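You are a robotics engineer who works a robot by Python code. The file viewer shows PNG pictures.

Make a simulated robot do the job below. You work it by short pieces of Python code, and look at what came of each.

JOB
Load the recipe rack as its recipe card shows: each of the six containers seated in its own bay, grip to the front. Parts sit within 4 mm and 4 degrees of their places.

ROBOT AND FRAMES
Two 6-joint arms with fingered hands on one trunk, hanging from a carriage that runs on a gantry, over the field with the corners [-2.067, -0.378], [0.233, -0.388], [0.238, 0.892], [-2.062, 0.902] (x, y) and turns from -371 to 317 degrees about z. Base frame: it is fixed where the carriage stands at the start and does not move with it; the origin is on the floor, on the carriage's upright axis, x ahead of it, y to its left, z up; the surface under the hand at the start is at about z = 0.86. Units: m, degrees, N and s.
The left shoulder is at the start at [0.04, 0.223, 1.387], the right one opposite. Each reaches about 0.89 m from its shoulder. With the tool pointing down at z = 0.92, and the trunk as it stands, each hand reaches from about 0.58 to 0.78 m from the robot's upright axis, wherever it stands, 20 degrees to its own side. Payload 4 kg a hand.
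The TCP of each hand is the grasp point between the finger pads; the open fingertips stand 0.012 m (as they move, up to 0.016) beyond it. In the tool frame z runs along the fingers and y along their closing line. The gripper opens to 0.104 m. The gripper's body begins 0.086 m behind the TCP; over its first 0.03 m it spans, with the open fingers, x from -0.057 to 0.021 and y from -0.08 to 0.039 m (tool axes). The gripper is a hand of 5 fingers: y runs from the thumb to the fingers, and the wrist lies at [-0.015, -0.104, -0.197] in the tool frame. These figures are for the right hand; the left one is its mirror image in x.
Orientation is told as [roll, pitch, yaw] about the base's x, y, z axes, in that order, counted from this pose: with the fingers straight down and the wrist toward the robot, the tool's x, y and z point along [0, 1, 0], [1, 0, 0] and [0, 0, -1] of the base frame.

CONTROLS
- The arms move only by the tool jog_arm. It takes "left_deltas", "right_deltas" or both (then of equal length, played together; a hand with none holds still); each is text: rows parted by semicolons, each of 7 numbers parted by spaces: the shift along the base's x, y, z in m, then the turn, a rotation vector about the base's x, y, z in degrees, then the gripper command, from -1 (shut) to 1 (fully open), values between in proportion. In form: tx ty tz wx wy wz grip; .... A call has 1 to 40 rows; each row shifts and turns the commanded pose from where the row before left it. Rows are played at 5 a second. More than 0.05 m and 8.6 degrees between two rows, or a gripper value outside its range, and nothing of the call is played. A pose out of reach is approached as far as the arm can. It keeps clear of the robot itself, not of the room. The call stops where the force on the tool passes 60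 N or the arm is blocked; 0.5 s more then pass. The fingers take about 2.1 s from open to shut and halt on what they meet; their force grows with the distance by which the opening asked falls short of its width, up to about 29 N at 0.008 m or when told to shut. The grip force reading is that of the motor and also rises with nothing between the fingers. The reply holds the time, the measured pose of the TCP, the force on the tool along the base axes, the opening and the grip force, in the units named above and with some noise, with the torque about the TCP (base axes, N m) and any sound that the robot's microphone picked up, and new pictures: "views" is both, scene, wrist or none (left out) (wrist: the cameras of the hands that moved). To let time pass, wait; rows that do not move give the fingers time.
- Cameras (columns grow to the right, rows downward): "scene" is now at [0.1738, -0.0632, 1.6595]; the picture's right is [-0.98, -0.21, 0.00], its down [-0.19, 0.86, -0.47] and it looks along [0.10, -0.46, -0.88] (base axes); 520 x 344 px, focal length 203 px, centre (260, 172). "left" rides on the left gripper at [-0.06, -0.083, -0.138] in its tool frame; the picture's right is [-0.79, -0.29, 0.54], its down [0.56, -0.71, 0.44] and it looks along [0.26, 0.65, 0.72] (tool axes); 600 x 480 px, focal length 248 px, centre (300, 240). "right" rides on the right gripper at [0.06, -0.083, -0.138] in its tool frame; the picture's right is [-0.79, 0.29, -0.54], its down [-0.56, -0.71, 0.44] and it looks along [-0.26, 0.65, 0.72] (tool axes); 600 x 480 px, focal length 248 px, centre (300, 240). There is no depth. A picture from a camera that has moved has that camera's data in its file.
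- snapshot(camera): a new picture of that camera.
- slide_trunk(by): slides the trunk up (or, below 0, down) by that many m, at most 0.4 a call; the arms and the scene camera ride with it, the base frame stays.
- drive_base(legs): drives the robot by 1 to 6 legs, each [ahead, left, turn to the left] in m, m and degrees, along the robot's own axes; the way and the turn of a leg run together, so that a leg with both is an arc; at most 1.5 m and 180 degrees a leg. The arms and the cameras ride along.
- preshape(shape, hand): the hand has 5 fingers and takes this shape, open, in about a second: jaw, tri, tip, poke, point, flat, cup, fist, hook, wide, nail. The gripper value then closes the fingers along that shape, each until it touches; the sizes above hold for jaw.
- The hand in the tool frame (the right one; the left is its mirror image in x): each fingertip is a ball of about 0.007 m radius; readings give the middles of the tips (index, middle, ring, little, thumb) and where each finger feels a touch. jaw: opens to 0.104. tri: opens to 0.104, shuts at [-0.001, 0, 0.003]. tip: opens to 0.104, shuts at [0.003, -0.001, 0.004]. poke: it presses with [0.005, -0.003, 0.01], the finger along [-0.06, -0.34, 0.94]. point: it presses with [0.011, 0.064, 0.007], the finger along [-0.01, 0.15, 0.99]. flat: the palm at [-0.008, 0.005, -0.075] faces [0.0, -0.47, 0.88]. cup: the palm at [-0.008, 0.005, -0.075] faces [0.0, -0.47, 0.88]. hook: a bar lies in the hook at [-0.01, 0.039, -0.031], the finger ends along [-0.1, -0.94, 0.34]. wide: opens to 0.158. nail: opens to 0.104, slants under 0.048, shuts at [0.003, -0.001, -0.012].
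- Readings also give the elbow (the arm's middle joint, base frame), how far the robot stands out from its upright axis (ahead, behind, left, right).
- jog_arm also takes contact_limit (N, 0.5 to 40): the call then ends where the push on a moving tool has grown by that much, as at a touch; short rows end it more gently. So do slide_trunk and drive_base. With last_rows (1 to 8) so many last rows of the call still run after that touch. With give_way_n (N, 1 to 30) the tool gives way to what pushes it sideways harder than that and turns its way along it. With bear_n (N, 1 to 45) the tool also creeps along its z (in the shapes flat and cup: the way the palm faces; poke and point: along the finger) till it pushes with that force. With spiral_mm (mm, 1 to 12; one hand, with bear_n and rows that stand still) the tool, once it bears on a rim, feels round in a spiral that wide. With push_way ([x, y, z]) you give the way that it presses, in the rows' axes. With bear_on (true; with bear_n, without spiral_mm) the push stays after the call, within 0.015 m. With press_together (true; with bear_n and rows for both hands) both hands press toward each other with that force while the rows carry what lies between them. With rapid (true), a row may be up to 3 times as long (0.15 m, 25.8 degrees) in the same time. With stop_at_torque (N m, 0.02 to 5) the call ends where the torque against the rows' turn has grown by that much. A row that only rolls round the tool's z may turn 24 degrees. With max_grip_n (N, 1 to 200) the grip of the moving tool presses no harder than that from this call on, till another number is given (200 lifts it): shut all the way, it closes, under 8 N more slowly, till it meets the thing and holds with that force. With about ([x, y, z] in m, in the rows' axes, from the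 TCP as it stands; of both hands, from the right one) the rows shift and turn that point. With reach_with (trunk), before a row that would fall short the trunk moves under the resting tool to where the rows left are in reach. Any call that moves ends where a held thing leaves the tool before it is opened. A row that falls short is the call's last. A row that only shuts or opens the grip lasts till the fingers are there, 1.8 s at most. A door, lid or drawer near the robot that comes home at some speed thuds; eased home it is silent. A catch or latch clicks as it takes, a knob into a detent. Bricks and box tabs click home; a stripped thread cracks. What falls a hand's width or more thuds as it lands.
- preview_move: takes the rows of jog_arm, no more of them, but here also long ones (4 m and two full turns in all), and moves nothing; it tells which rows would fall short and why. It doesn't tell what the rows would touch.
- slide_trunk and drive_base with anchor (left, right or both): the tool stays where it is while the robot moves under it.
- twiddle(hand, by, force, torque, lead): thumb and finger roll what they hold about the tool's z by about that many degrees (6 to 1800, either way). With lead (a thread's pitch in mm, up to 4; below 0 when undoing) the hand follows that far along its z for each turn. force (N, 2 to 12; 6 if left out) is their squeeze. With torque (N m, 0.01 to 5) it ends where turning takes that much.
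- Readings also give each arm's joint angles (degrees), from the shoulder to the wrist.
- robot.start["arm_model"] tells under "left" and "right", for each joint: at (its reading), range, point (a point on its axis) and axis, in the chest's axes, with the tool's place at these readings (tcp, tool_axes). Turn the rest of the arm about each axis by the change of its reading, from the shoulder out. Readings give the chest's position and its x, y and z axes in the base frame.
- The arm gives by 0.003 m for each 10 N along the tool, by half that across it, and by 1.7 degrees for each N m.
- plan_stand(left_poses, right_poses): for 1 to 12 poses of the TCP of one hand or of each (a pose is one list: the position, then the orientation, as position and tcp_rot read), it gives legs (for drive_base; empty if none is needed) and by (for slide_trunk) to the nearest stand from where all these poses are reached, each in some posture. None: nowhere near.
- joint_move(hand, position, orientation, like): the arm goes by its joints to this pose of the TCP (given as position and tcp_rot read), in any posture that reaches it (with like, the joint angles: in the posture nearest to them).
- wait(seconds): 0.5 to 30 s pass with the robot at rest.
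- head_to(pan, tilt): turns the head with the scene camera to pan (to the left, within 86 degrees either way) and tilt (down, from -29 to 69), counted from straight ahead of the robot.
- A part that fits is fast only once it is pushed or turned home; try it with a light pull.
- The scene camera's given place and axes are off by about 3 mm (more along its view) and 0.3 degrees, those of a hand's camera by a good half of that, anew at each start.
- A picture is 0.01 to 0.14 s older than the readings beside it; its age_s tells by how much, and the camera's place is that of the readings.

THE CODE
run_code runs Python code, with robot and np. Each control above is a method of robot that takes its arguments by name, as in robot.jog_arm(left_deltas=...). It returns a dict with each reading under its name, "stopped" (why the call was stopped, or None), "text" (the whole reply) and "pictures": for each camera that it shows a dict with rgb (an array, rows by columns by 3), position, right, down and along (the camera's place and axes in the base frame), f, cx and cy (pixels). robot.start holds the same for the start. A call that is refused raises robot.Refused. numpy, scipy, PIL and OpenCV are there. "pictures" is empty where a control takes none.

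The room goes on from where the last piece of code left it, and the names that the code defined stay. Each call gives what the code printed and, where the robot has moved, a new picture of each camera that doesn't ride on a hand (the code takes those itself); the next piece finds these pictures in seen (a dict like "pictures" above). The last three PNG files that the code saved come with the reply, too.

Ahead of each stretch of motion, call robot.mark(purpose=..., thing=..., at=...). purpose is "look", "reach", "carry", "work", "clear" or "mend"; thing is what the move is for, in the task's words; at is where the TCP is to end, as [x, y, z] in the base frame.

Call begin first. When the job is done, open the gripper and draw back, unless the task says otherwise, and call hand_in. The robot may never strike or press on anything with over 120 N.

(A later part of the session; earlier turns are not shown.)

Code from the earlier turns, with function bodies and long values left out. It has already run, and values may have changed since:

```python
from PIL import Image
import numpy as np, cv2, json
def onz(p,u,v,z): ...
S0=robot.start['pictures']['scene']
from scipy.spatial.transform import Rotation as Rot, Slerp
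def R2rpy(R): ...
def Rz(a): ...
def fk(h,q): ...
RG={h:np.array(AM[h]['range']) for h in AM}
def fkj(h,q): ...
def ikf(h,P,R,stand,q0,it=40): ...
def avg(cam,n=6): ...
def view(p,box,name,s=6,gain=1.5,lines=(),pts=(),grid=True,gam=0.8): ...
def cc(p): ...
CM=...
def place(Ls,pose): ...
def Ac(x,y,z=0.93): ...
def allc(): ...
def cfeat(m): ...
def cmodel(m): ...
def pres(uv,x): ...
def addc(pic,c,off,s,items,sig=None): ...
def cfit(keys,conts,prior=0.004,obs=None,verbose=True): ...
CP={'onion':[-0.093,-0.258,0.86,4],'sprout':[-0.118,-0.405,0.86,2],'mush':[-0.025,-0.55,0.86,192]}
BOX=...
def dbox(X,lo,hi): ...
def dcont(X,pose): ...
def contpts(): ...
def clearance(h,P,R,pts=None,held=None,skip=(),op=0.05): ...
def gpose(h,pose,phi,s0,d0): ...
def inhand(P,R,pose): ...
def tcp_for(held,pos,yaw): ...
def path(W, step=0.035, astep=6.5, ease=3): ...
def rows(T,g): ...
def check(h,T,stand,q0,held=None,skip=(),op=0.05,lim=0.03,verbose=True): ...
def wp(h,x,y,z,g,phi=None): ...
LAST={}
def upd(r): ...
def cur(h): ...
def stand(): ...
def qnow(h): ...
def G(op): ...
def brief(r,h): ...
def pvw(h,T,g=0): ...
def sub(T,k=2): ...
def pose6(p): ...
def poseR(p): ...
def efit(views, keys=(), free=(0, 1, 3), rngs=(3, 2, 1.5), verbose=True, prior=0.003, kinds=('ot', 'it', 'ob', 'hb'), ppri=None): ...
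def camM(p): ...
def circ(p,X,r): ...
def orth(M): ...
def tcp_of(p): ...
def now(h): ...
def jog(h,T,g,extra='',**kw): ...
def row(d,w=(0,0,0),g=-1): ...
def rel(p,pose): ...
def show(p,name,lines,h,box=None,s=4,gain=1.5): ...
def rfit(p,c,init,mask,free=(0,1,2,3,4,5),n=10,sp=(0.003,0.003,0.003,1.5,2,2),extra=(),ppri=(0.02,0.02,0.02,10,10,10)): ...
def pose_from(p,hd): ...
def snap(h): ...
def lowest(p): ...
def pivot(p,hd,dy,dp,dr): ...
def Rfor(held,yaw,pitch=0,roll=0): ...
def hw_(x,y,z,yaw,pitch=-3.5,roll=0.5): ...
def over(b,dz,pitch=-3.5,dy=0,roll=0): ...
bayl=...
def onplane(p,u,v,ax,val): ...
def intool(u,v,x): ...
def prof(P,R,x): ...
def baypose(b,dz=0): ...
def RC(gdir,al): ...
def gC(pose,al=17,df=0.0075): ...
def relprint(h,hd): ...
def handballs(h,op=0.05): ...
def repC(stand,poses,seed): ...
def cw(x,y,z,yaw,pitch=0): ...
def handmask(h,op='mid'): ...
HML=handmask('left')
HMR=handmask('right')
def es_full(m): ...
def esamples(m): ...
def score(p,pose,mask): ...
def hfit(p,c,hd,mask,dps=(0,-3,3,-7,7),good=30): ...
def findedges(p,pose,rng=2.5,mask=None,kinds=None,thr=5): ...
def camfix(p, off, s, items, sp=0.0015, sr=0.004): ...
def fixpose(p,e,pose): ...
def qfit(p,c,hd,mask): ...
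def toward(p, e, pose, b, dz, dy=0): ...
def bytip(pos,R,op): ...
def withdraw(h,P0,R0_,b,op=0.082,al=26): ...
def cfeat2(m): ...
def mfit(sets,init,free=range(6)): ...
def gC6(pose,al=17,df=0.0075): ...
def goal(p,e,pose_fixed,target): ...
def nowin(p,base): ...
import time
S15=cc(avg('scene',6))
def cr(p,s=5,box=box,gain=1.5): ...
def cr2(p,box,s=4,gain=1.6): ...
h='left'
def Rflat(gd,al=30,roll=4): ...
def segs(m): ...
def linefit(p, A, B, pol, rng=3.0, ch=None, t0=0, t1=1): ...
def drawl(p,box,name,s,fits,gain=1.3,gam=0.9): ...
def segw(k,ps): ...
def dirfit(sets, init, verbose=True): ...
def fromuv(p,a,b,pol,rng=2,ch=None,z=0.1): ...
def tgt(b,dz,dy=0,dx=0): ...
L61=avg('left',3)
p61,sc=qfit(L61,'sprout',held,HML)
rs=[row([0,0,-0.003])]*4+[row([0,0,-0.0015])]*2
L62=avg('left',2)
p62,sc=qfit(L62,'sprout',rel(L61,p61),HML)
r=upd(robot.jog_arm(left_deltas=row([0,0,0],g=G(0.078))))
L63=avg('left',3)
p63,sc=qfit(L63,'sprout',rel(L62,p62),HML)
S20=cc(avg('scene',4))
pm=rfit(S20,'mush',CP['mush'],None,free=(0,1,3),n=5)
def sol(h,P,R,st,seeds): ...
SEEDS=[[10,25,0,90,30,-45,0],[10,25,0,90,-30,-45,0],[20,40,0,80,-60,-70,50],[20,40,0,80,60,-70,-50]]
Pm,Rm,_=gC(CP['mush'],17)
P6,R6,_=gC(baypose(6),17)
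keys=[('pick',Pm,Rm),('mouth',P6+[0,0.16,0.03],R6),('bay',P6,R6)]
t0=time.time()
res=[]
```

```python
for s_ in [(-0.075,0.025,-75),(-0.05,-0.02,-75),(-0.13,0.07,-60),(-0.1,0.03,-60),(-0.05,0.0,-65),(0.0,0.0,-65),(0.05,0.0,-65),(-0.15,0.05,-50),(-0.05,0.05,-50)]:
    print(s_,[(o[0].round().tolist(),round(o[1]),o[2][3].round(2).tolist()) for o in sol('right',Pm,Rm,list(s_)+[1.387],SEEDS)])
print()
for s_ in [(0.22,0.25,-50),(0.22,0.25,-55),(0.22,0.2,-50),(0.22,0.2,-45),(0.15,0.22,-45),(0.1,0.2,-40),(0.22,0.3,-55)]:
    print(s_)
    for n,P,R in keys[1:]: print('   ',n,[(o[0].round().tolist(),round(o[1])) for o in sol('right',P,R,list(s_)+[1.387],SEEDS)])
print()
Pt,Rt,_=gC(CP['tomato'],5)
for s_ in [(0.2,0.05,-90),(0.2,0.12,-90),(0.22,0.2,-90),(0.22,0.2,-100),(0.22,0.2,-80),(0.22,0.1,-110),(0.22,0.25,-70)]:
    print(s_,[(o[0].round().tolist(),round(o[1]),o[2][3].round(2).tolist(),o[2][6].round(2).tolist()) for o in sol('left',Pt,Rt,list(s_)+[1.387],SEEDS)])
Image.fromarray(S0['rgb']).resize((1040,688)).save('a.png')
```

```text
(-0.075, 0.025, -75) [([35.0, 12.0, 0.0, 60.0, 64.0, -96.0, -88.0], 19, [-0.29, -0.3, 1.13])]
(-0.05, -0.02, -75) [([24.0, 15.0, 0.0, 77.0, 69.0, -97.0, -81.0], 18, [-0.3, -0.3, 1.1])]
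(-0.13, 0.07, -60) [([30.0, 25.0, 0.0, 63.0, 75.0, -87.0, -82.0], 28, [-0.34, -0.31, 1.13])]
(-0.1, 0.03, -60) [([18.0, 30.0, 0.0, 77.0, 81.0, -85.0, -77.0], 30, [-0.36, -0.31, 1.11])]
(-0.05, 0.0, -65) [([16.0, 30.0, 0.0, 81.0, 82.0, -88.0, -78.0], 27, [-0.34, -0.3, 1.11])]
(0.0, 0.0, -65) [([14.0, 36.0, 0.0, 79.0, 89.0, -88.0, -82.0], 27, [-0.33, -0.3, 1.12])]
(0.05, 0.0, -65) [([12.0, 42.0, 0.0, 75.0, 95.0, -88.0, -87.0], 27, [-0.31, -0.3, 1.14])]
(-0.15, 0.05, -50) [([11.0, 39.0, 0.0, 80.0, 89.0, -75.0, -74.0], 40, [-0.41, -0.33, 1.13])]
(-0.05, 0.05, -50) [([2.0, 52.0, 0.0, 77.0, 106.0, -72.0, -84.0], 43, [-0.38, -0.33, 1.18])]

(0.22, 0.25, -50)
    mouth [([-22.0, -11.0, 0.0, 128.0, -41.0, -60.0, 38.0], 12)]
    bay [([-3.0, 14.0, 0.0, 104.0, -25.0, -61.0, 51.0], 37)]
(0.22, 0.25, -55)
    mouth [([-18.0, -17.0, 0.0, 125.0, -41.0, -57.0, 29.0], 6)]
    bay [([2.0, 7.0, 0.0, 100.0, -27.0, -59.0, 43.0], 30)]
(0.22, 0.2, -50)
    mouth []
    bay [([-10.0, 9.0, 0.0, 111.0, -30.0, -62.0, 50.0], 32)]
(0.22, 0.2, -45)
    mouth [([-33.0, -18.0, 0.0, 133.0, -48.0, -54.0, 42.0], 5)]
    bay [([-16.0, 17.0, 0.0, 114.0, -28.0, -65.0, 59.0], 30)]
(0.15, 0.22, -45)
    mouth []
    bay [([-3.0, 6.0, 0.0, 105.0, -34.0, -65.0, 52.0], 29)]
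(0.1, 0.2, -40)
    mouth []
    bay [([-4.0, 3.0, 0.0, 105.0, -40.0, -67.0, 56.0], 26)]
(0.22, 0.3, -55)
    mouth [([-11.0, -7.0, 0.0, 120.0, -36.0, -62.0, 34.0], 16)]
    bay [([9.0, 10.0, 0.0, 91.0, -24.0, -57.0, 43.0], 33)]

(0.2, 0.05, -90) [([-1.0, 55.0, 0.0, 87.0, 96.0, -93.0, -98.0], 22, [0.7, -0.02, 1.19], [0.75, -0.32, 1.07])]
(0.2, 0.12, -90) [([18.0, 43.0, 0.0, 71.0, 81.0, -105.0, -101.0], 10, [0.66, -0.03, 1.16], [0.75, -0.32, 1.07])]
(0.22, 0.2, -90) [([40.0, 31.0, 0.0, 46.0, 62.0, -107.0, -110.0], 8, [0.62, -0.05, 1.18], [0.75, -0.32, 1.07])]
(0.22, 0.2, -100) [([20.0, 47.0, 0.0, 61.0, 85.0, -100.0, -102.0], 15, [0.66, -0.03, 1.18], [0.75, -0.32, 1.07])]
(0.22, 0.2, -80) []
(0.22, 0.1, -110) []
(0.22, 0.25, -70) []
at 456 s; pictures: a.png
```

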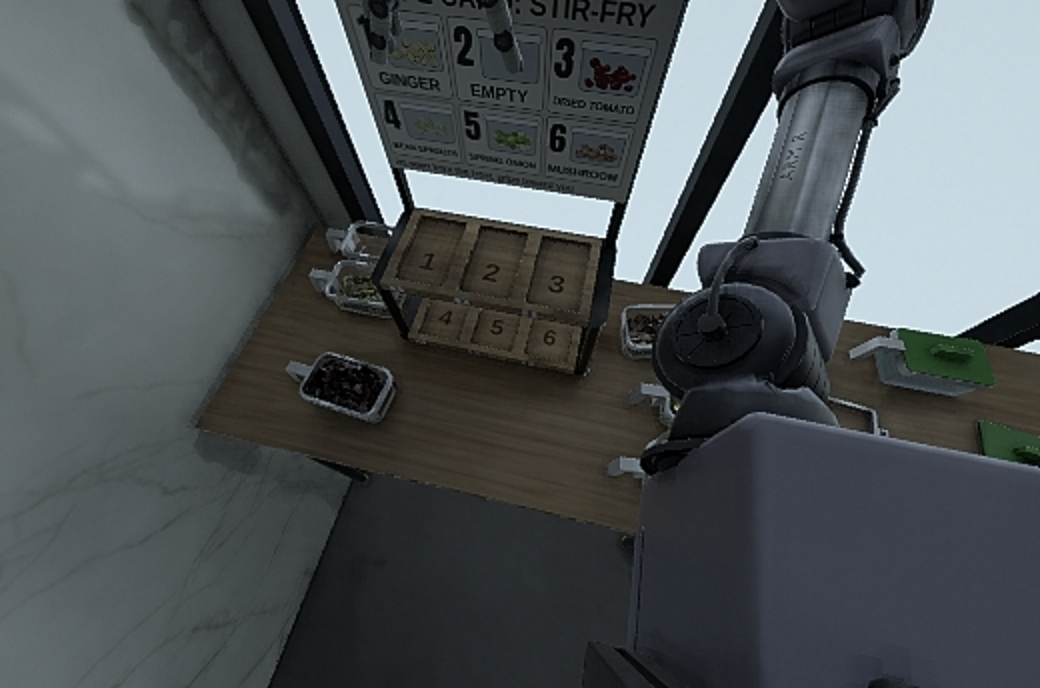

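```python
def toW(st,P,R):
    C=Rz(st[2]); return np.array([st[0],st[1],st[3]])+C@P,C@R
def toB(st,P,R):
    C=Rz(st[2]); return C.T@(P-np.array([st[0],st[1],st[3]])),C.T@R
def fkW(h,q,st):
    P,R,pts,J=fkj(h,np.array(q,float)); return toW(st,P,R)
def leg(a,b):
    # body-frame leg (an arc) from stand a to stand b
    th=np.radians(b[2]-a[2]); d=Rz(a[2]).T[:2,:2]@(np.array(b[:2])-np.array(a[:2]))
    if abs(th)<1e-6: return [float(d[0]),float(d[1]),0.0]
    V=np.array([[np.sin(th),-(1-np.cos(th))],[1-np.cos(th),np.sin(th)]])/th; v=np.linalg.solve(V,d); return [float(v[0]),float(v[1]),float(b[2]-a[2])]
def along(a,lg,n=12):
    out=[]
    for t in np.linspace(0,1,n):
        th=np.radians(lg[2])*t+1e-9; V=np.array([[np.sin(th),-(1-np.cos(th))],[1-np.cos(th),np.sin(th)]])/th
        d=Rz(a[2])[:2,:2]@V@np.array(lg[:2])*t; out.append([a[0]+d[0],a[1]+d[1],a[2]+lg[2]*t,a[3]])
    return out
def dcheck(a,lg,qs,helds={},lim=0.08,skip=()):
    for h_,q in qs.items():
        worst={}
        for i,s_ in enumerate(along(a,lg)):
            P,R=fkW(h_,q,s_); _,_,pts,_=ikf(h_,P,R,s_,q)
            for k,d in clearance(h_,P,R,pts,helds.get(h_),skip,0.08).items():
                if d<worst.get(k,(lim,))[0]: worst[k]=(round(float(d),3),i)
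        print('  drive',h_,worst)
    print('  base path x max %.3f'%max(s_[0] for s_ in along(a,lg)))
# the green-lidded parts, as boxes
for uv in [(325,180),(378,168),(300,202),(343,222),(298,245)]: print(onz(S15,*uv,0.90))
BOX['greenbox']=([-0.60,-0.68,0.86],[-0.36,-0.50,0.975]); BOX['parts']=([-0.80,-0.52,0.86],[-0.25,-0.19,0.925])
st=stand(); S1_=[0.0,0.01,-62,st[3]]; S2_=[0.222,0.335,-52,st[3]]
P0,R0_=now('left'); W=withdraw('left',P0,R0_,5,al=24)[:3]
W=W+[bytip([0.312,-0.385,1.018],RC(88,22),0.082),(np.array([0.27,-0.245,1.01]),RC(70,20)),(np.array([0.165,-0.16,1.02]),RC(47,18))]
TL=path(W,step=0.022,astep=5); QL_=check('left',TL,st,qnow('left'),skip=('onion',),op=0.08); print(QL_[-1].round())
Pa,Ra=Pm+[-0.03,0.05,0.13],RC(185,17)
qa=sol('right',Pa,Ra,S1_,[[14,36,0,79,89,-88,-82]])[0][0]; print(qa.round())
q0=np.array(qnow('right')); n=len(TL)-1; u=np.linspace(0,1,n+1); u=u*u*(3-2*u)*0.6+u*0.4
TR=[fkW('right',q0+(qa-q0)*t,st) for t in u]; Pr,Rr_=now('right'); print(TR[0][0]-Pr, Rot.from_matrix(TR[0][1]@Rr_.T).magnitude()*57.3)
print('max row',max(np.linalg.norm(b[0]-a[0]) for a,b in zip(TR,TR[1:])),max(Rot.from_matrix(b[1]@a[1].T).magnitude()*57.3 for a,b in zip(TR,TR[1:])))
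check('right',TR,st,q0,op=0.08,lim=0.08); print(np.array([t[0] for t in TR])[::3])
lg1=leg(st,S1_); print(lg1); dcheck(st,lg1,{'left':QL_[-1],'right':qa})
```

```text
[-0.4377 -0.5878  0.9   ]
[-0.7121 -0.6568  0.9   ]
[-0.3052 -0.4726  0.9   ]
[-0.4671 -0.3788  0.9   ]
[-0.2733 -0.289   0.9   ]
tip [ 0.3126 -0.4486  0.9664] inner wall y -0.43175313837641427 top 0.9728438843632128
n 19 margin 16 err 0.0061 qmin [-50.  27.   0.  89. -26. -46.  -0.] qmax [ 10.  78.   0. 123.  30.   2.  74.] maxstep 30.0 
    {('hand', 'upboard'): (0.023, 2), ('hand', 'sprout'): (0.01, 0)}
[-50.  78.   0. 123. -26.   2.  74.]
[-19.  85.   0. 107. 135. -48. -79.]
[ 0.0005 -0.0009 -0.0001] 0.09332538671340147
max row 0.03088897940121665 6.307800838687159
n 19 margin 16 err 0.0001 qmin [-19.  85.   0. 107. 113. -89. -79.] qmax [ 50. 109.   0. 128. 135. -48.  36.] maxstep 9.0 
    {}
[[-0.5528 -0.121   1.4725]
 [-0.5445 -0.1455  1.4393]
 [-0.5323 -0.1786  1.3802]
 [-0.5197 -0.2071  1.2999]
 [-0.5114 -0.2208  1.2093]
 [-0.5109 -0.2165  1.1238]
 [-0.516  -0.202   1.0613]]
[0.20779477266981025, 0.07796200254678125, 28.57872556560777]
  drive left {}
  drive right {}
  base path x max 0.000
at 461 s; pictures: none, as the robot has not moved
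```

```python
S1_=[-0.055,0.035,-62,st[3]]; S3_=[0.2,0.06,-90,st[3]]
for qp in ([-12,35,0,122,65,-68,-45],[-12,25,0,125,55,-75,-35],[-14,30,0,128,50,-68,-25],[-10,30,0,125,55,-72,-30]):
    P,R=fkW('left',qp,st); print(qp,P,np.round(R2rpy(R)),[fkW('left',qp,s_)[0].round(2) for s_ in(S1_,S2_,S3_)])
for d in ([0,0,0],[0,0,0.045],[-0.01,0,0.11],[-0.1,0.12,0.08]):
    print(d,[(o[0].round().tolist(),round(o[1])) for o in sol('right',Pm+d,Rm,S1_,[[14,36,0,79,89,-88,-82]])])
for s_ in (S2_,[0.222,0.36,-52,st[3]],[0.222,0.36,-56,st[3]],[0.222,0.335,-48,st[3]]):
    print(s_,[[(o[0].round().tolist(),round(o[1])) for o in sol('right',P,R,s_,SEEDS[:2])] for n,P,R in keys[1:]])
```

```text
[-12, 35, 0, 122, 65, -68, -45] [ 0.1422 -0.204   0.9501] [   3.   -9. -151.] [array([ 0.37, -0.19,  0.95]), array([0.68, 0.19, 0.95]), array([ 0.47, -0.33,  0.95])]
[-12, 25, 0, 125, 55, -75, -35] [ 0.1071 -0.1907  0.9463] [  -4.   -8. -143.] [array([ 0.33, -0.19,  0.95]), array([0.64, 0.18, 0.95]), array([ 0.43, -0.32,  0.95])]
[-14, 30, 0, 128, 50, -68, -25] [ 0.1349 -0.2061  0.9673] [  -1.   -8. -134.] [array([ 0.36, -0.19,  0.97]), array([0.67, 0.19, 0.97]), array([ 0.46, -0.34,  0.97])]
[-10, 30, 0, 125, 55, -72, -30] [ 0.1329 -0.2149  0.9669] [  -1.   -8. -139.] [array([ 0.36, -0.2 ,  0.97]), array([0.68, 0.18, 0.97]), array([ 0.46, -0.34,  0.97])]
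[0, 0, 0] [([20.0, 32.0, 0.0, 73.0, 84.0, -88.0, -81.0], 27)]
[0, 0, 0.045] [([19.0, 35.0, 0.0, 81.0, 87.0, -88.0, -74.0], 27)]
[-0.01, 0, 0.11] [([19.0, 42.0, 0.0, 90.0, 93.0, -89.0, -66.0], 26)]
[-0.1, 0.12, 0.08] [([-24.0, 80.0, 0.0, 107.0, 133.0, -51.0, -88.0], 31)]
[0.222, 0.335, -52, 1.3872] [[([-9.0, 3.0, 0.0, 118.0, -31.0, -66.0, 42.0], 26)], [([10.0, 17.0, 0.0, 87.0, -20.0, -56.0, 47.0], 40)]]
[0.222, 0.36, -52, 1.3872] [[([-6.0, 7.0, 0.0, 114.0, -28.0, -66.0, 43.0], 30)], [([14.0, 18.0, 0.0, 81.0, -19.0, -53.0, 46.0], 41)]]
[0.222, 0.36, -56, 1.3872] [[([-2.0, 1.0, 0.0, 112.0, -30.0, -64.0, 36.0], 24)], [([19.0, 12.0, 0.0, 77.0, -21.0, -51.0, 42.0], 35)]]
[0.222, 0.335, -48, 1.3872] [[([-14.0, 10.0, 0.0, 120.0, -30.0, -68.0, 49.0], 24)], [([5.0, 23.0, 0.0, 90.0, -17.0, -57.0, 53.0], 46)]]
at 461 s; pictures: none, as the robot has not moved
```

```python
S2_=[0.222,0.345,-52,st[3]]
for P,R in [([0.10,-0.18,1.02],RC(40,5)),([0.12,-0.19,1.02],RC(45,5)),([0.08,-0.19,1.03],RC(40,10)),([0.12,-0.17,1.01],RC(45,0)),([0.10,-0.20,1.03],RC(55,10))]:
    so=sol('left',np.array(P),R,st,[[-12,35,0,122,65,-68,-45]]); print(P,[(o[0].round().tolist(),round(o[1])) for o in so],[fkW('left',so[0][0],s_)[0].round(2) for s_ in(S1_,S2_,S3_)] if so else None)
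W=withdraw('left',P0,R0_,5,al=24)[:3]
W=W+[bytip([0.308,-0.385,1.018],RC(87,21),0.082),(np.array([0.235,-0.275,1.01]),RC(70,15)),(np.array([0.105,-0.185,1.02]),RC(42,6))]
TL=path(W,step=0.022,astep=5); QL_=check('left',TL,st,qnow('left'),skip=('onion',),op=0.08); print(QL_[::2].round())
Pa,Ra=Pm+[-0.008,0.0,0.115],Rm
qa=sol('right',Pa,Ra,S1_,[[14,36,0,79,89,-88,-82]])[0][0]; print(qa.round())
n=len(TL)-1; u=np.linspace(0,1,n+1); u=u*u*(3-2*u)*0.6+u*0.4
TR=[fkW('right',q0+(qa-q0)*t,st) for t in u]
print('max row',max(np.linalg.norm(b[0]-a[0]) for a,b in zip(TR,TR[1:])),max(Rot.from_matrix(b[1]@a[1].T).magnitude()*57.3 for a,b in zip(TR,TR[1:])))
check('right',TR,st,q0,op=0.08,lim=0.1); print(np.array([t[0] for t in TR])[::3],TR[-1][0])
lg1=leg(st,S1_); print(lg1); dcheck(st,lg1,{'left':QL_[-1],'right':qa},lim=0.1)
dcheck(S1_,leg(S1_,S2_),{'left':QL_[-1]},lim=0.12); dcheck(S2_,leg(S2_,S3_),{'left':QL_[-1]},lim=0.12)
print(robot.preview_move(left_deltas=rows(TL,G(0.08)),right_deltas=rows(TR,G(0.08)))['text'][:400])
```

```text
[0.1, -0.18, 1.02] [([-11.0, 25.0, 0.0, 139.0, 48.0, -85.0, -22.0], 5)] [array([ 0.32, -0.18,  1.02]), array([0.63, 0.19, 1.02]), array([ 0.43, -0.31,  1.02])]
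[0.12, -0.19, 1.02] [([-12.0, 30.0, 0.0, 138.0, 47.0, -79.0, -17.0], 6)] [array([ 0.34, -0.18,  1.02]), array([0.65, 0.2 , 1.02]), array([ 0.45, -0.32,  1.02])]
[0.08, -0.19, 1.03] [([-10.0, 22.0, 0.0, 139.0, 48.0, -83.0, -24.0], 5)] [array([ 0.31, -0.2 ,  1.03]), array([0.62, 0.17, 1.03]), array([ 0.41, -0.32,  1.03])]
[0.12, -0.17, 1.01] [([-12.0, 25.0, 0.0, 139.0, 42.0, -88.0, -19.0], 5)] [array([ 0.33, -0.17,  1.01]), array([0.64, 0.21, 1.01]), array([ 0.45, -0.3 ,  1.01])]
[0.1, -0.2, 1.03] [([-12.0, 18.0, 0.0, 140.0, 35.0, -80.0, -14.0], 4)] [array([ 0.33, -0.2 ,  1.03]), array([0.64, 0.18, 1.03]), array([ 0.43, -0.33,  1.03])]
tip [ 0.3126 -0.4486  0.9664] inner wall y -0.43175313837641427 top 0.9728438843632128
n 20 margin 5 err 0.0000 qmin [-16.  27.   0.  89.  25. -82. -20.] qmax [ 10.  46.   0. 139.  48. -38.  14.] maxstep 6.0 
    {('hand', 'upboard'): (0.023, 2), ('hand', 'sprout'): (0.01, 0)}
[[ 10.  27.   0.  89.  28. -46.  -0.]
 [  8.  28.   0.  91.  27. -42.   2.]
 [  1.  32.   0.  98.  25. -38.   8.]
 [ -6.  39.   0. 107.  28. -40.  14.]
 [-12.  45.   0. 114.  33. -41.  13.]
 [-14.  46.   0. 120.  39. -44.   7.]
 [-16.  46.   0. 125.  43. -49.   2.]
 [-16.  43.   0. 130.  46. -56.  -4.]
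 [-15.  38.   0. 134.  48. -65. -11.]
 [-13.  31.   0. 137.  48. -76. -17.]
 [-11.  27.   0. 139.  48. -82. -20.]]
[ 19.  42.   0.  90.  93. -89. -65.]
max row 0.03609015661786206 5.125302422601657
n 20 margin 16 err 0.0001 qmin [ 19.  42.   0.  90.  93. -90. -65.] qmax [ 50. 109.   0. 128. 113. -89.  36.] maxstep 7.0 
    {('hand', 'parts'): (0.084, 20)}
[[-0.5528 -0.121   1.4725]
 [-0.5599 -0.1488  1.4552]
 [-0.5694 -0.1931  1.4154]
 [-0.5738 -0.2428  1.3466]
 [-0.5641 -0.2831  1.2526]
 [-0.5378 -0.3031  1.1513]
 [-0.5038 -0.3041  1.0681]] [-0.486  -0.3003  1.0335]
[0.1700813869202012, 0.029958604512167204, 28.57872556560777]
  drive left {}
  drive right {('hand', 'parts'): (0.084, 8), ('hand', 'greenbox'): (0.044, 6), ('wrist', 'window'): (0.044, 11), ('fore', 'window'): (0.047, 11), ('hand', 'window'): (0.072, 11), ('hand', 'mush'): (0.078, 11)}
  base path x max -0.055
  drive left {}
  base path x max 0.222
  drive left {('hand', 'tomato'): (0.071, 10), ('hand', 'upboard'): (0.031, 11), ('hand', 'postL'): (0.068, 11), ('hand', 'sprout'): (0.042, 11), ('hand', 'lowboard'): (0.116, 11), ('hand', 'onion'): (0.079, 11)}
  base path x max 0.236
every row is in reach
left fingertips at the last pose, as now bent (base frame): [[0.065, -0.208, 1.019], [0.078, -0.224, 1.02], [0.092, -0.238, 1.023], [0.109, -0.253, 1.037], [0.141, -0.153, 1.01]]
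right fingertips at the last pose, as now bent (base frame): [[-0.43, -0.306, 1.047], [-0.435, -0.326, 1.047], [-0.442, -0.346, 1.05], [-0.458, -0.366, 1.066], [-0.541, -0.284, 1.014]]
at 466 s; pictures: scene
```

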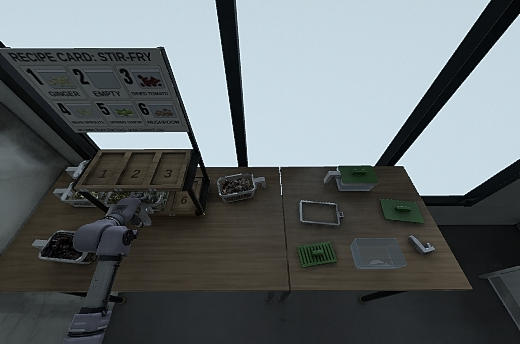

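```python
W[-1]=(np.array([0.115,-0.18,1.008]),RC(40,9))
TL=path(W,step=0.022,astep=5); QL_=check('left',TL,st,qnow('left'),skip=('onion',),op=0.08)
Pa,Ra=Pm+[-0.012,0.03,0.115],Rm
qa=sol('right',Pa,Ra,S1_,[[14,36,0,79,89,-88,-82]])[0][0]; print(qa.round())
n=len(TL)-1; u=np.linspace(0,1,n+1); u=u*u*(3-2*u)*0.6+u*0.4
TR=[fkW('right',q0+(qa-q0)*t,st) for t in u]
dcheck(st,lg1,{'left':QL_[-1],'right':qa},lim=0.1)
robot.mark(purpose='clear',thing='spring onion container',at=[float(x) for x in W[-1][0]])
r=upd(robot.jog_arm(left_deltas=rows(TL,G(0.08)),right_deltas=rows(TR,G(0.08)))); brief(r,'left'); brief(r,'right')
S21=cc(avg('scene',4)); view(S21,(60,170,220,250),'a.png',s=9,gain=2.0)
if r['stopped'] is None:
    robot.mark(purpose='reach',thing='mushroom container',at=[float(x) for x in Pm])
    r=upd(robot.drive_base(legs=[leg(stand(),S1_)])); print(r['stopped'],stand(),r['robot x, y, heading']); brief(r,'right')
    R64=avg('right',3)
    pm=rfit(cc(R64),'mush',CP['mush'],HMR,free=(0,1,3),n=6)
    show(R64,'b.png',place(cmodel(CM),pm),'right',box=(0,60,450,440),s=3)
```

```text
n 19 margin 7 err 0.0000 qmin [-18.  27.   0.  89.  26. -69. -22.] qmax [ 10.  46.   0. 137.  54. -37.  14.] maxstep 5.0 
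    {('hand', 'upboard'): (0.023, 2), ('hand', 'sprout'): (0.01, 0)}
[ 12.  47.   0.  98.  97. -84. -63.]
  drive left {}
  drive right {('hand', 'parts'): (0.084, 9), ('hand', 'greenbox'): (0.059, 7), ('wrist', 'window'): (0.074, 11), ('hand', 'mush'): (0.079, 11), ('fore', 'window'): (0.077, 11)}
  base path x max -0.055
stopped None | t 470.6 {'position': [0.115, -0.1792, 1.0069], 'tcp_rot': [-0.1, -9.1, -139.8], 'contact_force': [-0.7, 1.4, -0.8], 'wrist_torque': [0.01, 0.01, 0.01], 'opening': 0.0807, 'grip_force': 0.0, 'shape': 'jaw', 'fingertips': [[-0.0097, 0.0461, 0.0043], [0.0096, 0.047, 0.0035], [0.0301, 0.0473, 0.0005], [0.052, 0.0461, -0.0139], [0.0003, -0.0479, 0.0033]], 'joint angles': [-17.1, 36.3, 0.0, 136.7, 54.1, -68.0, -21.9], "joints allow a turn about the tool's z of": [60.0, -60.0]}
["left joints allow a turn about the tool's z of: [60.0, -60.0]", "right joints allow a turn about the tool's z of: [150.0, -30.0]"]
stopped None | t 470.6 {'position': [-0.4753, -0.27, 1.0329], 'tcp_rot': [-0.1, -17.0, -16.3], 'contact_force': [0.0, -1.2, -0.1], 'wrist_torque': [-0.01, 0.01, -0.02], 'opening': 0.0807, 'grip_force': 0.0, 'shape': 'jaw', 'fingertips': [[0.01, 0.0475, 0.004], [-0.0104, 0.0477, 0.0035], [-0.0307, 0.0481, -0.0003], [-0.0531, 0.046, -0.0142], [-0.0003, -0.0476, 0.0029]], 'joint angles': [11.5, 47.0, 0.0, 98.7, 97.5, -83.2, -62.7], "joints allow a turn about the tool's z of": [150.0, -30.0]}
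["left joints allow a turn about the tool's z of: [60.0, -60.0]", "right joints allow a turn about the tool's z of: [150.0, -30.0]"]
None [-0.0553, 0.0332, -62.199831279528524, 1.3865] [-0.0557, 0.0362, -62.0]
stopped None | t 475.2 {'position': [-0.1443, -0.5385, 1.0334], 'tcp_rot': [-0.2, -16.9, 12.1], 'contact_force': [0.7, -0.2, -0.8], 'wrist_torque': [0.03, 0.02, 0.0], 'opening': 0.0807, 'grip_force': 0.1, 'shape': 'jaw', 'fingertips': [[0.01, 0.0475, 0.004], [-0.0104, 0.0477, 0.0035], [-0.0307, 0.0481, -0.0003], [-0.0531, 0.046, -0.0142], [-0.0003, -0.0476, 0.0029]], 'joint angles': [11.6, 47.0, 0.0, 98.8, 97.6, -83.2, -62.7]}
  fit mush [ -0.0287  -0.547    0.86   192.3655   0.       0.    ] score 43
at 477 s; pictures: scene, a.png, b.png
```

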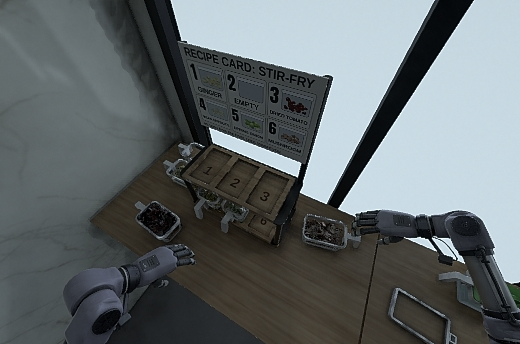

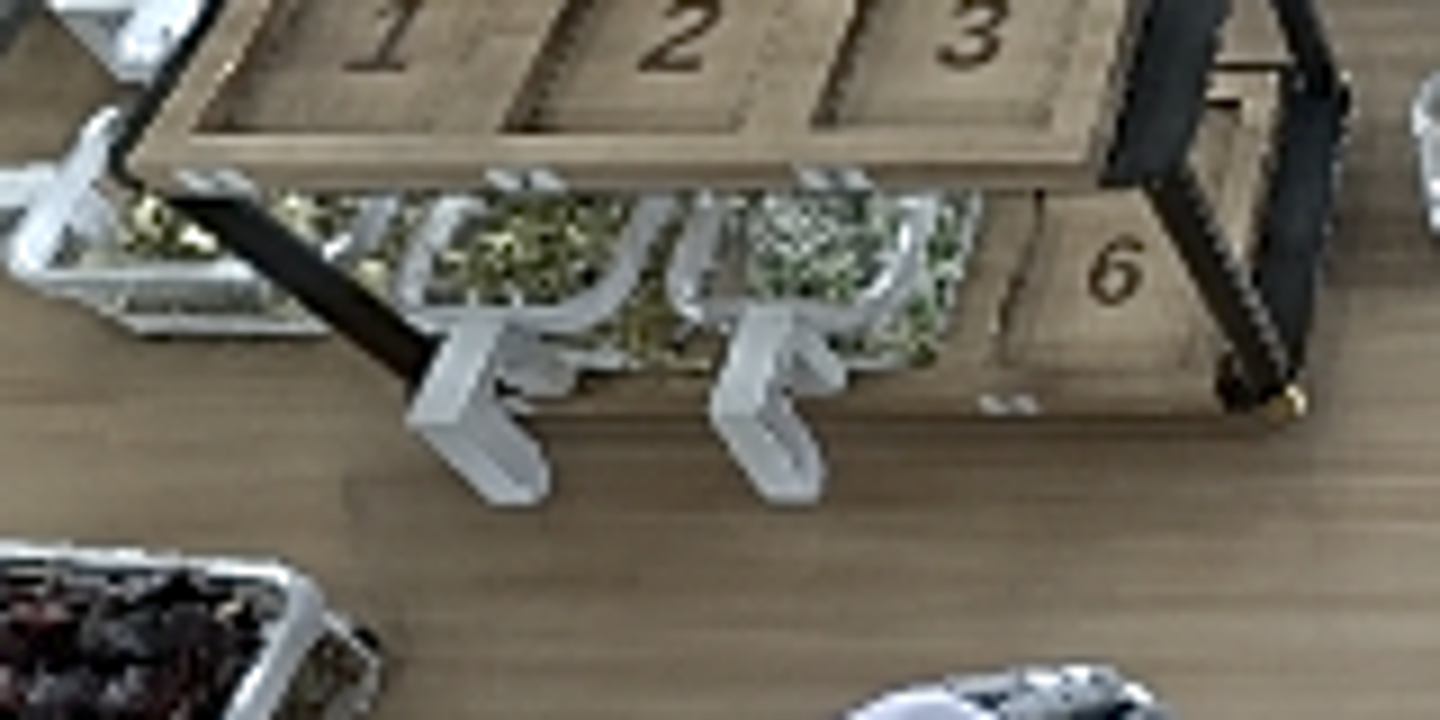

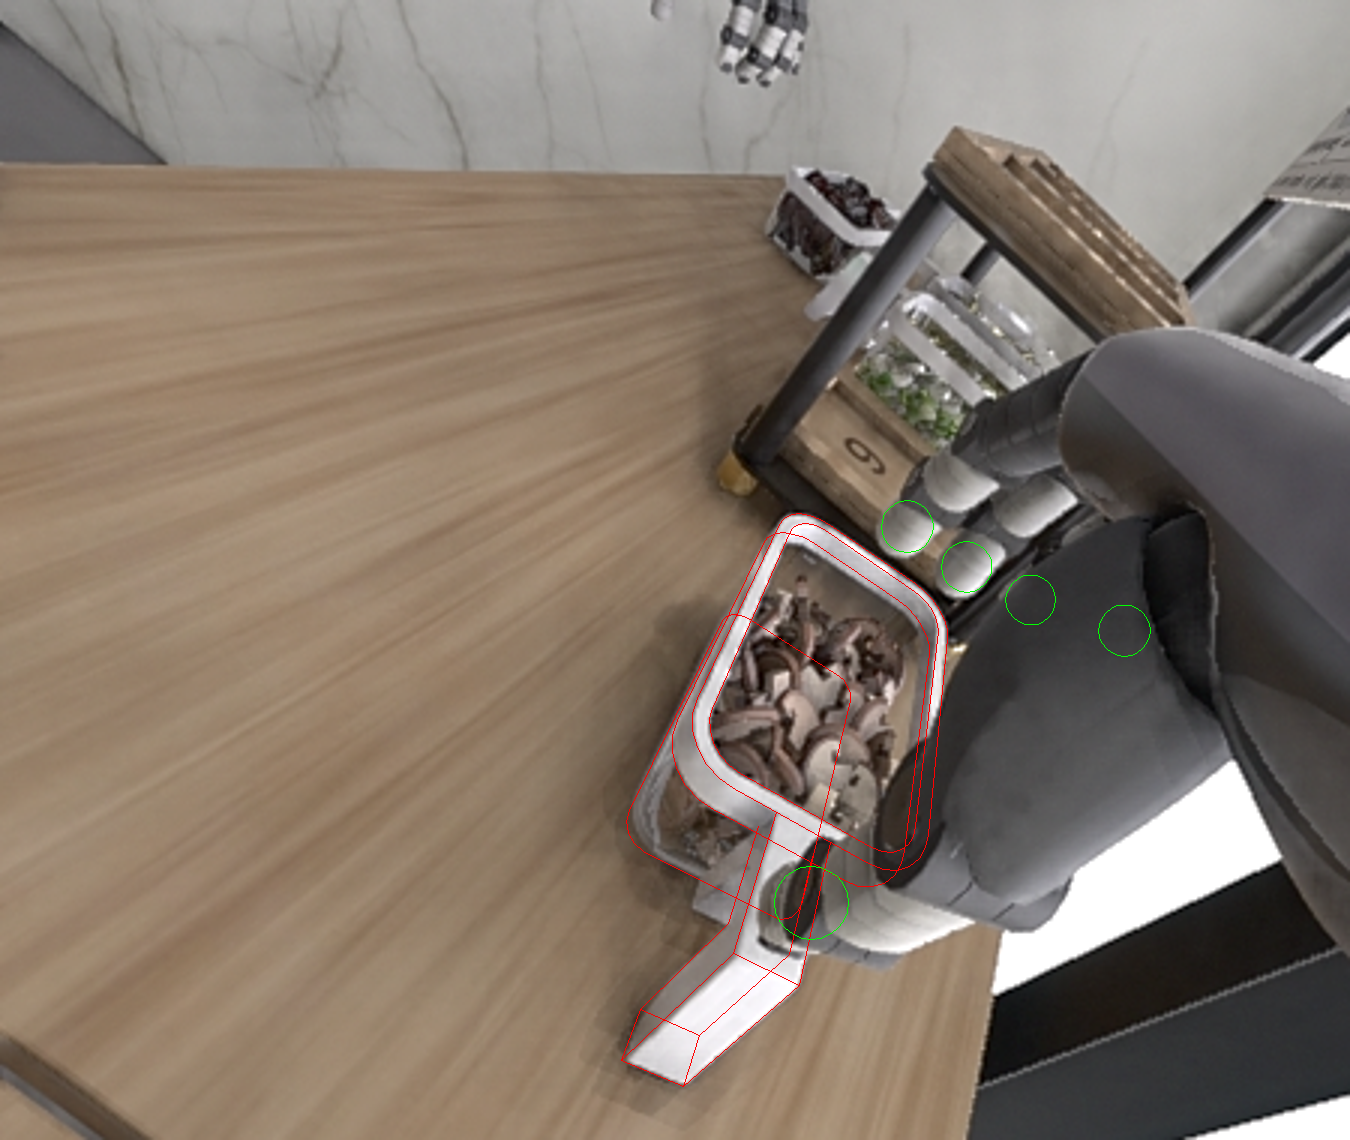

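```python
R65=avg('right',5)
view(cc(R65),(262,135,362,225),'a.png',s=14,gain=1.25,gam=1.0)
view(cc(R65),(262,135,362,225),'b.png',s=14,gain=1.25,gam=1.0,lines=[l for ps in (baypose(4),baypose(5)) for l in place(cmodel(CM),ps)[:3]]+bayl((6,)))
pm=rfit(cc(R65),'mush',pm,HMR,free=(0,1,2,3),n=3,sp=(0.001,0.001,0.001,0.5,0.5,0.5))
h='right'; st=stand()
Po,Ro,op=gC(list(pm[:4]),17,0.0075); P0,R0_=tcp_of(R65)
T=path([(P0,R0_),(Po+[-0.002,0.002,0.05],Ro),(Po+[0,0,0.025],Ro),(Po,Ro)],step=0.02,astep=5,ease=3)
Q=check(h,T,st,qnow(h),skip=('mush',),op=0.08,lim=0.06)
robot.mark(purpose='reach',thing='mushroom container',at=[float(x) for x in Po])
r=jog(h,T,G(0.08),max_grip_n=24)
R66=avg('right',2)
p66=rfit(cc(R66),'mush',pm,HMR,n=3,sp=(0.001,0.001,0.001,0.5,0.5,0.5)); relprint('right',rel(R66,p66))
show(R66,'c.png',place(cmodel(CM),p66),'right',box=(120,130,380,420),s=4)
```

```text
fit mush [ -0.0279  -0.5471   0.8585 192.5118   0.       0.    ] score 48
n 10 margin 26 err 0.0001 qmin [ 12.  32.   0.  73.  83. -89. -82.] qmax [ 20.  47.   0.  99.  97. -83. -63.] maxstep 4.0 
    {('wrist', 'window'): (0.044, 10), ('fore', 'window'): (0.046, 7), ('hand', 'table'): (0.032, 10)}
stopped None | t 487.2 {'position': [-0.1304, -0.5698, 0.9166], 'tcp_rot': [0.1, -17.1, 12.6], 'contact_force': [-0.2, -0.6, 0.2], 'wrist_torque': [-0.02, 0.04, 0.0], 'opening': 0.0807, 'grip_force': 0.2, 'shape': 'jaw', 'fingertips': [[0.01, 0.0475, 0.004], [-0.0104, 0.0477, 0.0035], [-0.0307, 0.0481, -0.0003], [-0.0531, 0.046, -0.0142], [-0.0003, -0.0476, 0.0029]], 'joint angles': [20.4, 31.7, 0.0, 72.5, 83.4, -88.2, -82.1], "joints allow a turn about the tool's z of": [200.0, -40.0]}
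["right joints allow a turn about the tool's z of: [200.0, -40.0]"]
  at [-0.131  -0.5691  0.918 ] [  0.0311 -17.1621  12.6847] off [-0.001   0.0007  0.0009] [ 0.0644 -0.1517  0.1821]
  fit mush [ -0.0289  -0.549    0.86   191.4736  -0.2316   1.5972] score 29
  in hand: s -0.0238 side 0.0009 d 0.0167 | yaw -1.2 pitch -0.4 roll 1.6
at 489 s; pictures: scene, a.png, b.png, c.png
```

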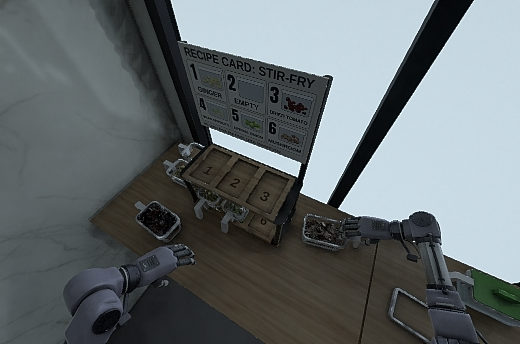

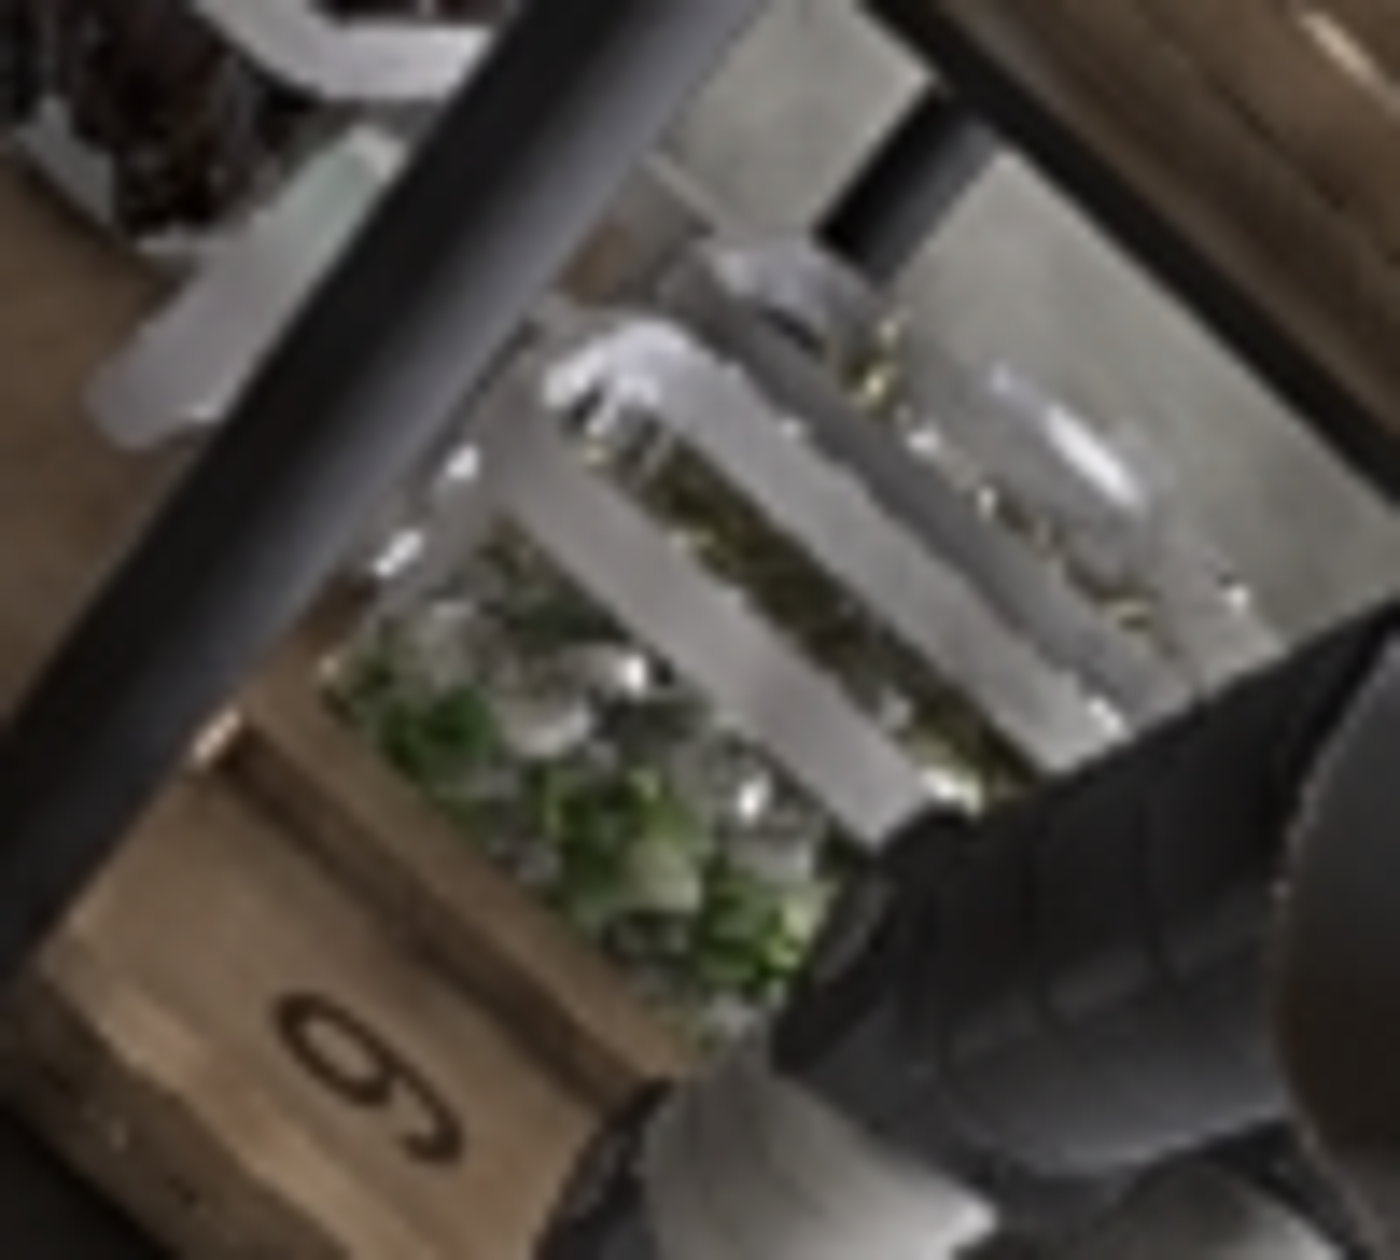

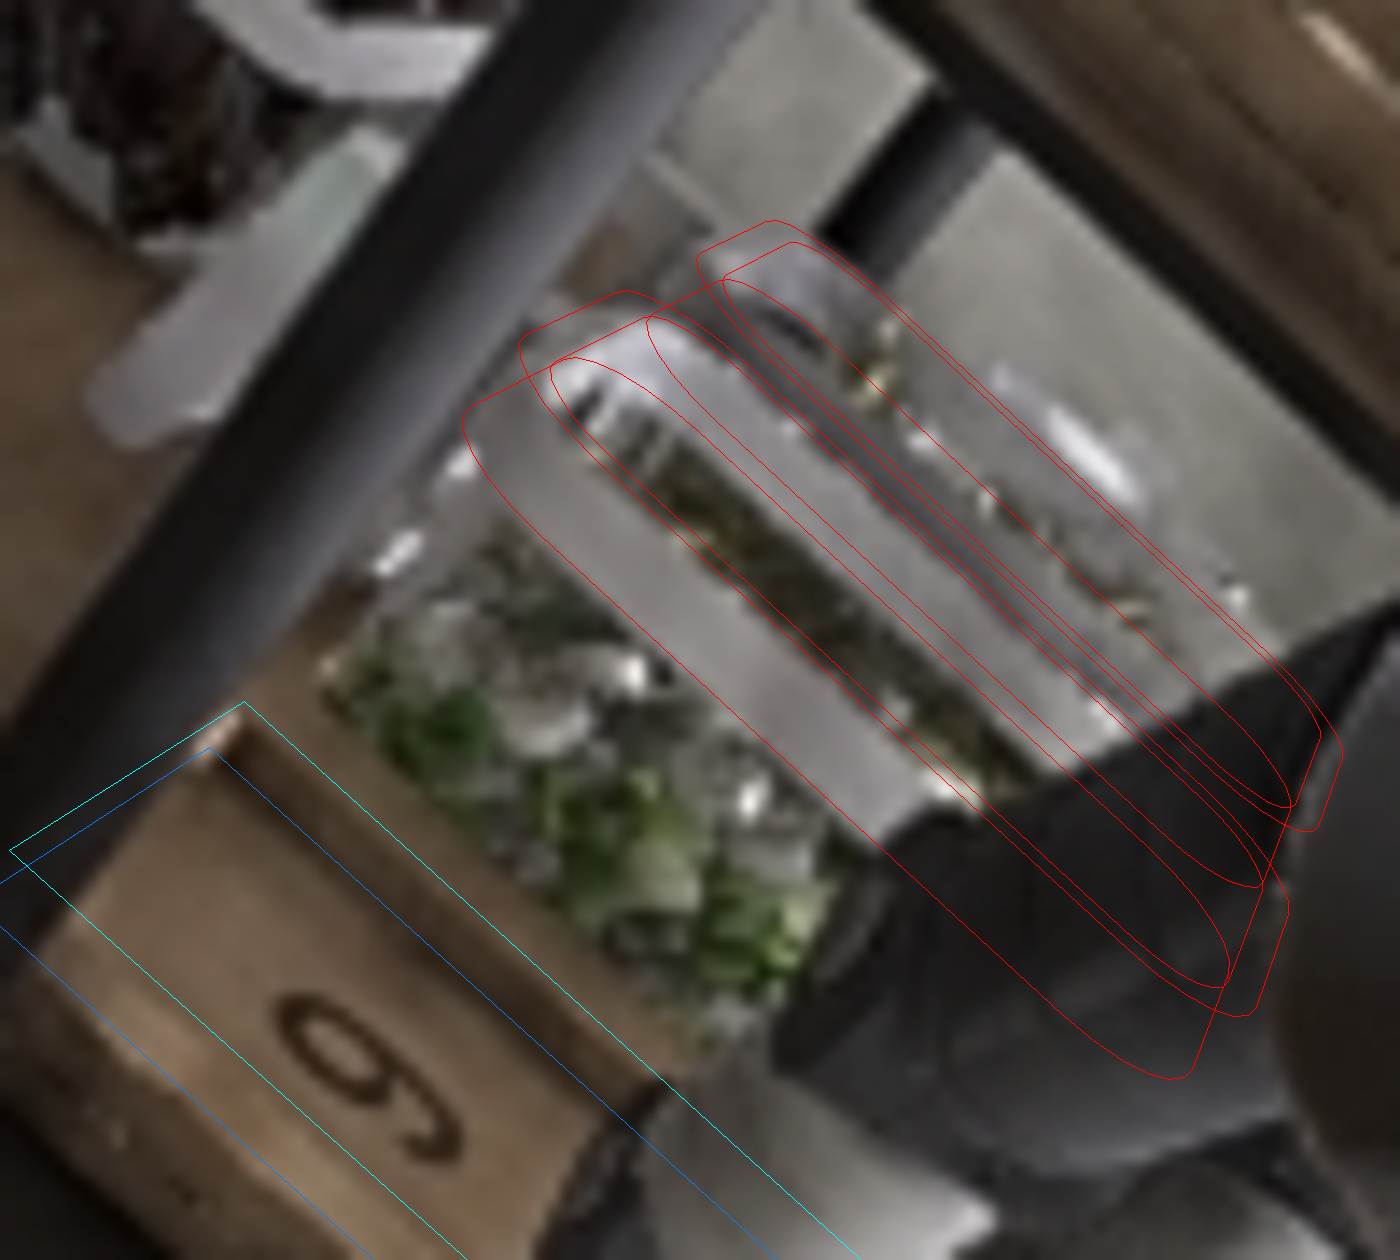

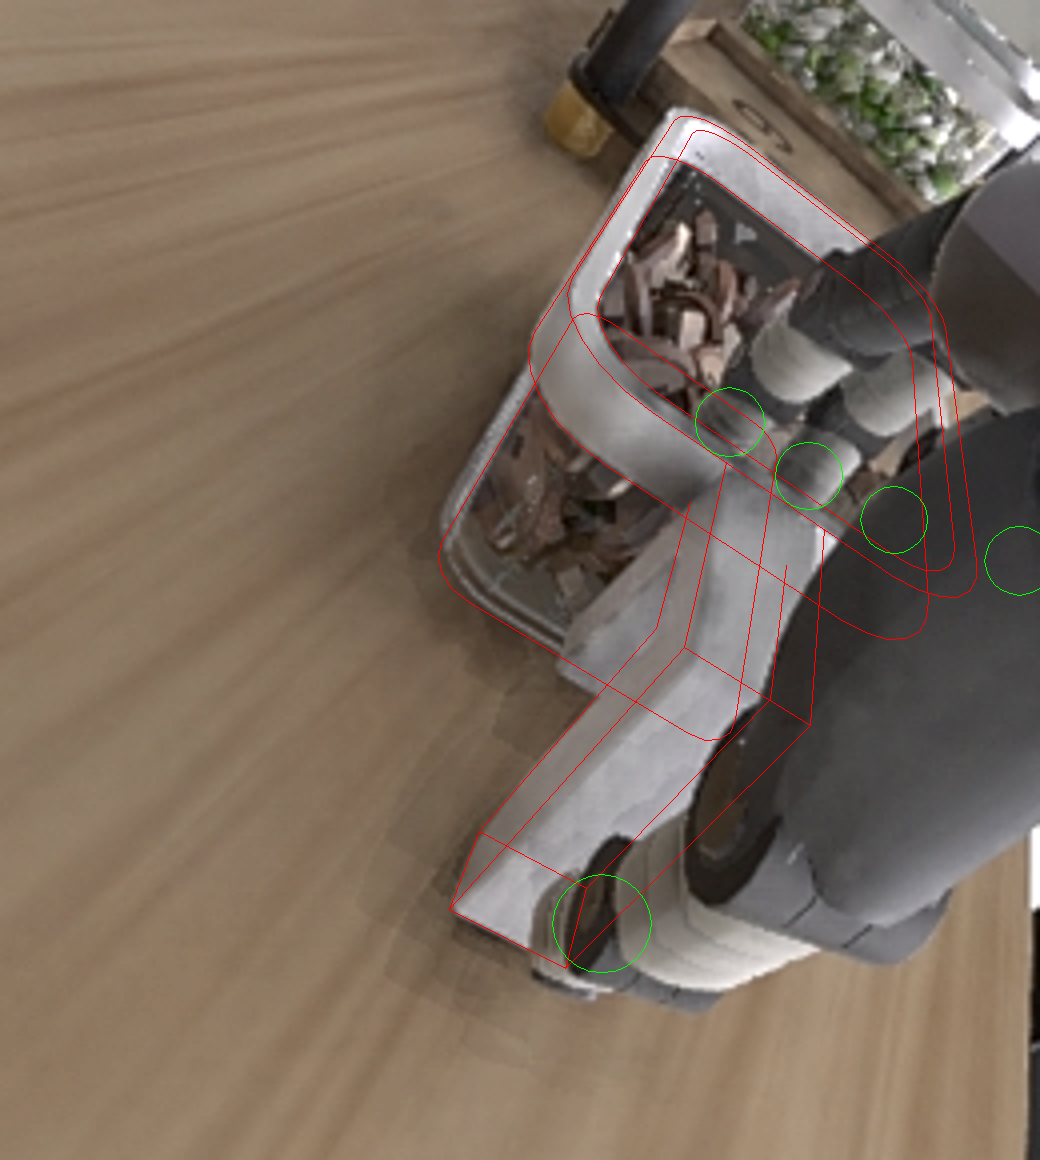

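```python
r=upd(robot.jog_arm(right_deltas=row([0,0,0],g=-1),max_grip_n=24)); brief(r,h)
R67=avg('right',5)
p67=rfit(cc(R67),'mush',pm,HMR,n=5,sp=(0.001,0.001,0.001,0.5,0.5,0.5)); relprint('right',rel(R67,p67))
view(cc(R67),(300,85,400,180),'a.png',s=14,gain=1.15,gam=1.1)
view(cc(R67),(300,85,400,180),'b.png',s=14,gain=1.15,gam=1.1,lines=[l for ps in (baypose(4),baypose(5)) for l in place(cmodel(CM),ps)[:3]]+bayl((6,)))
show(R67,'c.png',place(cmodel(CM),p67),'right',box=(180,130,380,420),s=4)
```

```text
stopped None | t 495.2 {'position': [-0.1294, -0.5717, 0.9174], 'tcp_rot': [0.0, -16.9, 12.7], 'contact_force': [0.3, 0.2, 1.5], 'mean force': [0.05, 0.11, 0.56], 'wrist_torque': [-0.11, 0.14, 0.0], 'opening': 0.0517, 'grip_force': 24.1, 'shape': 'jaw', 'fingertips': [[0.009, 0.0339, 0.0034], [-0.0113, 0.0354, 0.0036], [-0.0294, 0.0358, 0.0006], [-0.0499, 0.0317, -0.012], [-0.0001, -0.036, 0.0027]], 'touch': [[0.0093, 0.0298, 0.0029], [-0.0091, 0.0301, 0.0028], [-0.0288, 0.0308, -0.0008], [-0.052, 0.0337, -0.006], [-0.0002, -0.0318, 0.0051]], 'joint angles': [20.2, 31.7, 0.0, 72.9, 83.2, -88.2, -81.9], "joints allow a turn about the tool's z of": [200.0, -40.0]}
["right joints allow a turn about the tool's z of: [200.0, -40.0]"]
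  fit mush [ -0.0292  -0.5494   0.8595 191.9302   0.678    0.5442] score 26
  in hand: s -0.0254 side 0.0007 d 0.0155 | yaw -0.8 pitch 0.7 roll 0.3
at 498 s; pictures: scene, a.png, b.png, c.png
```

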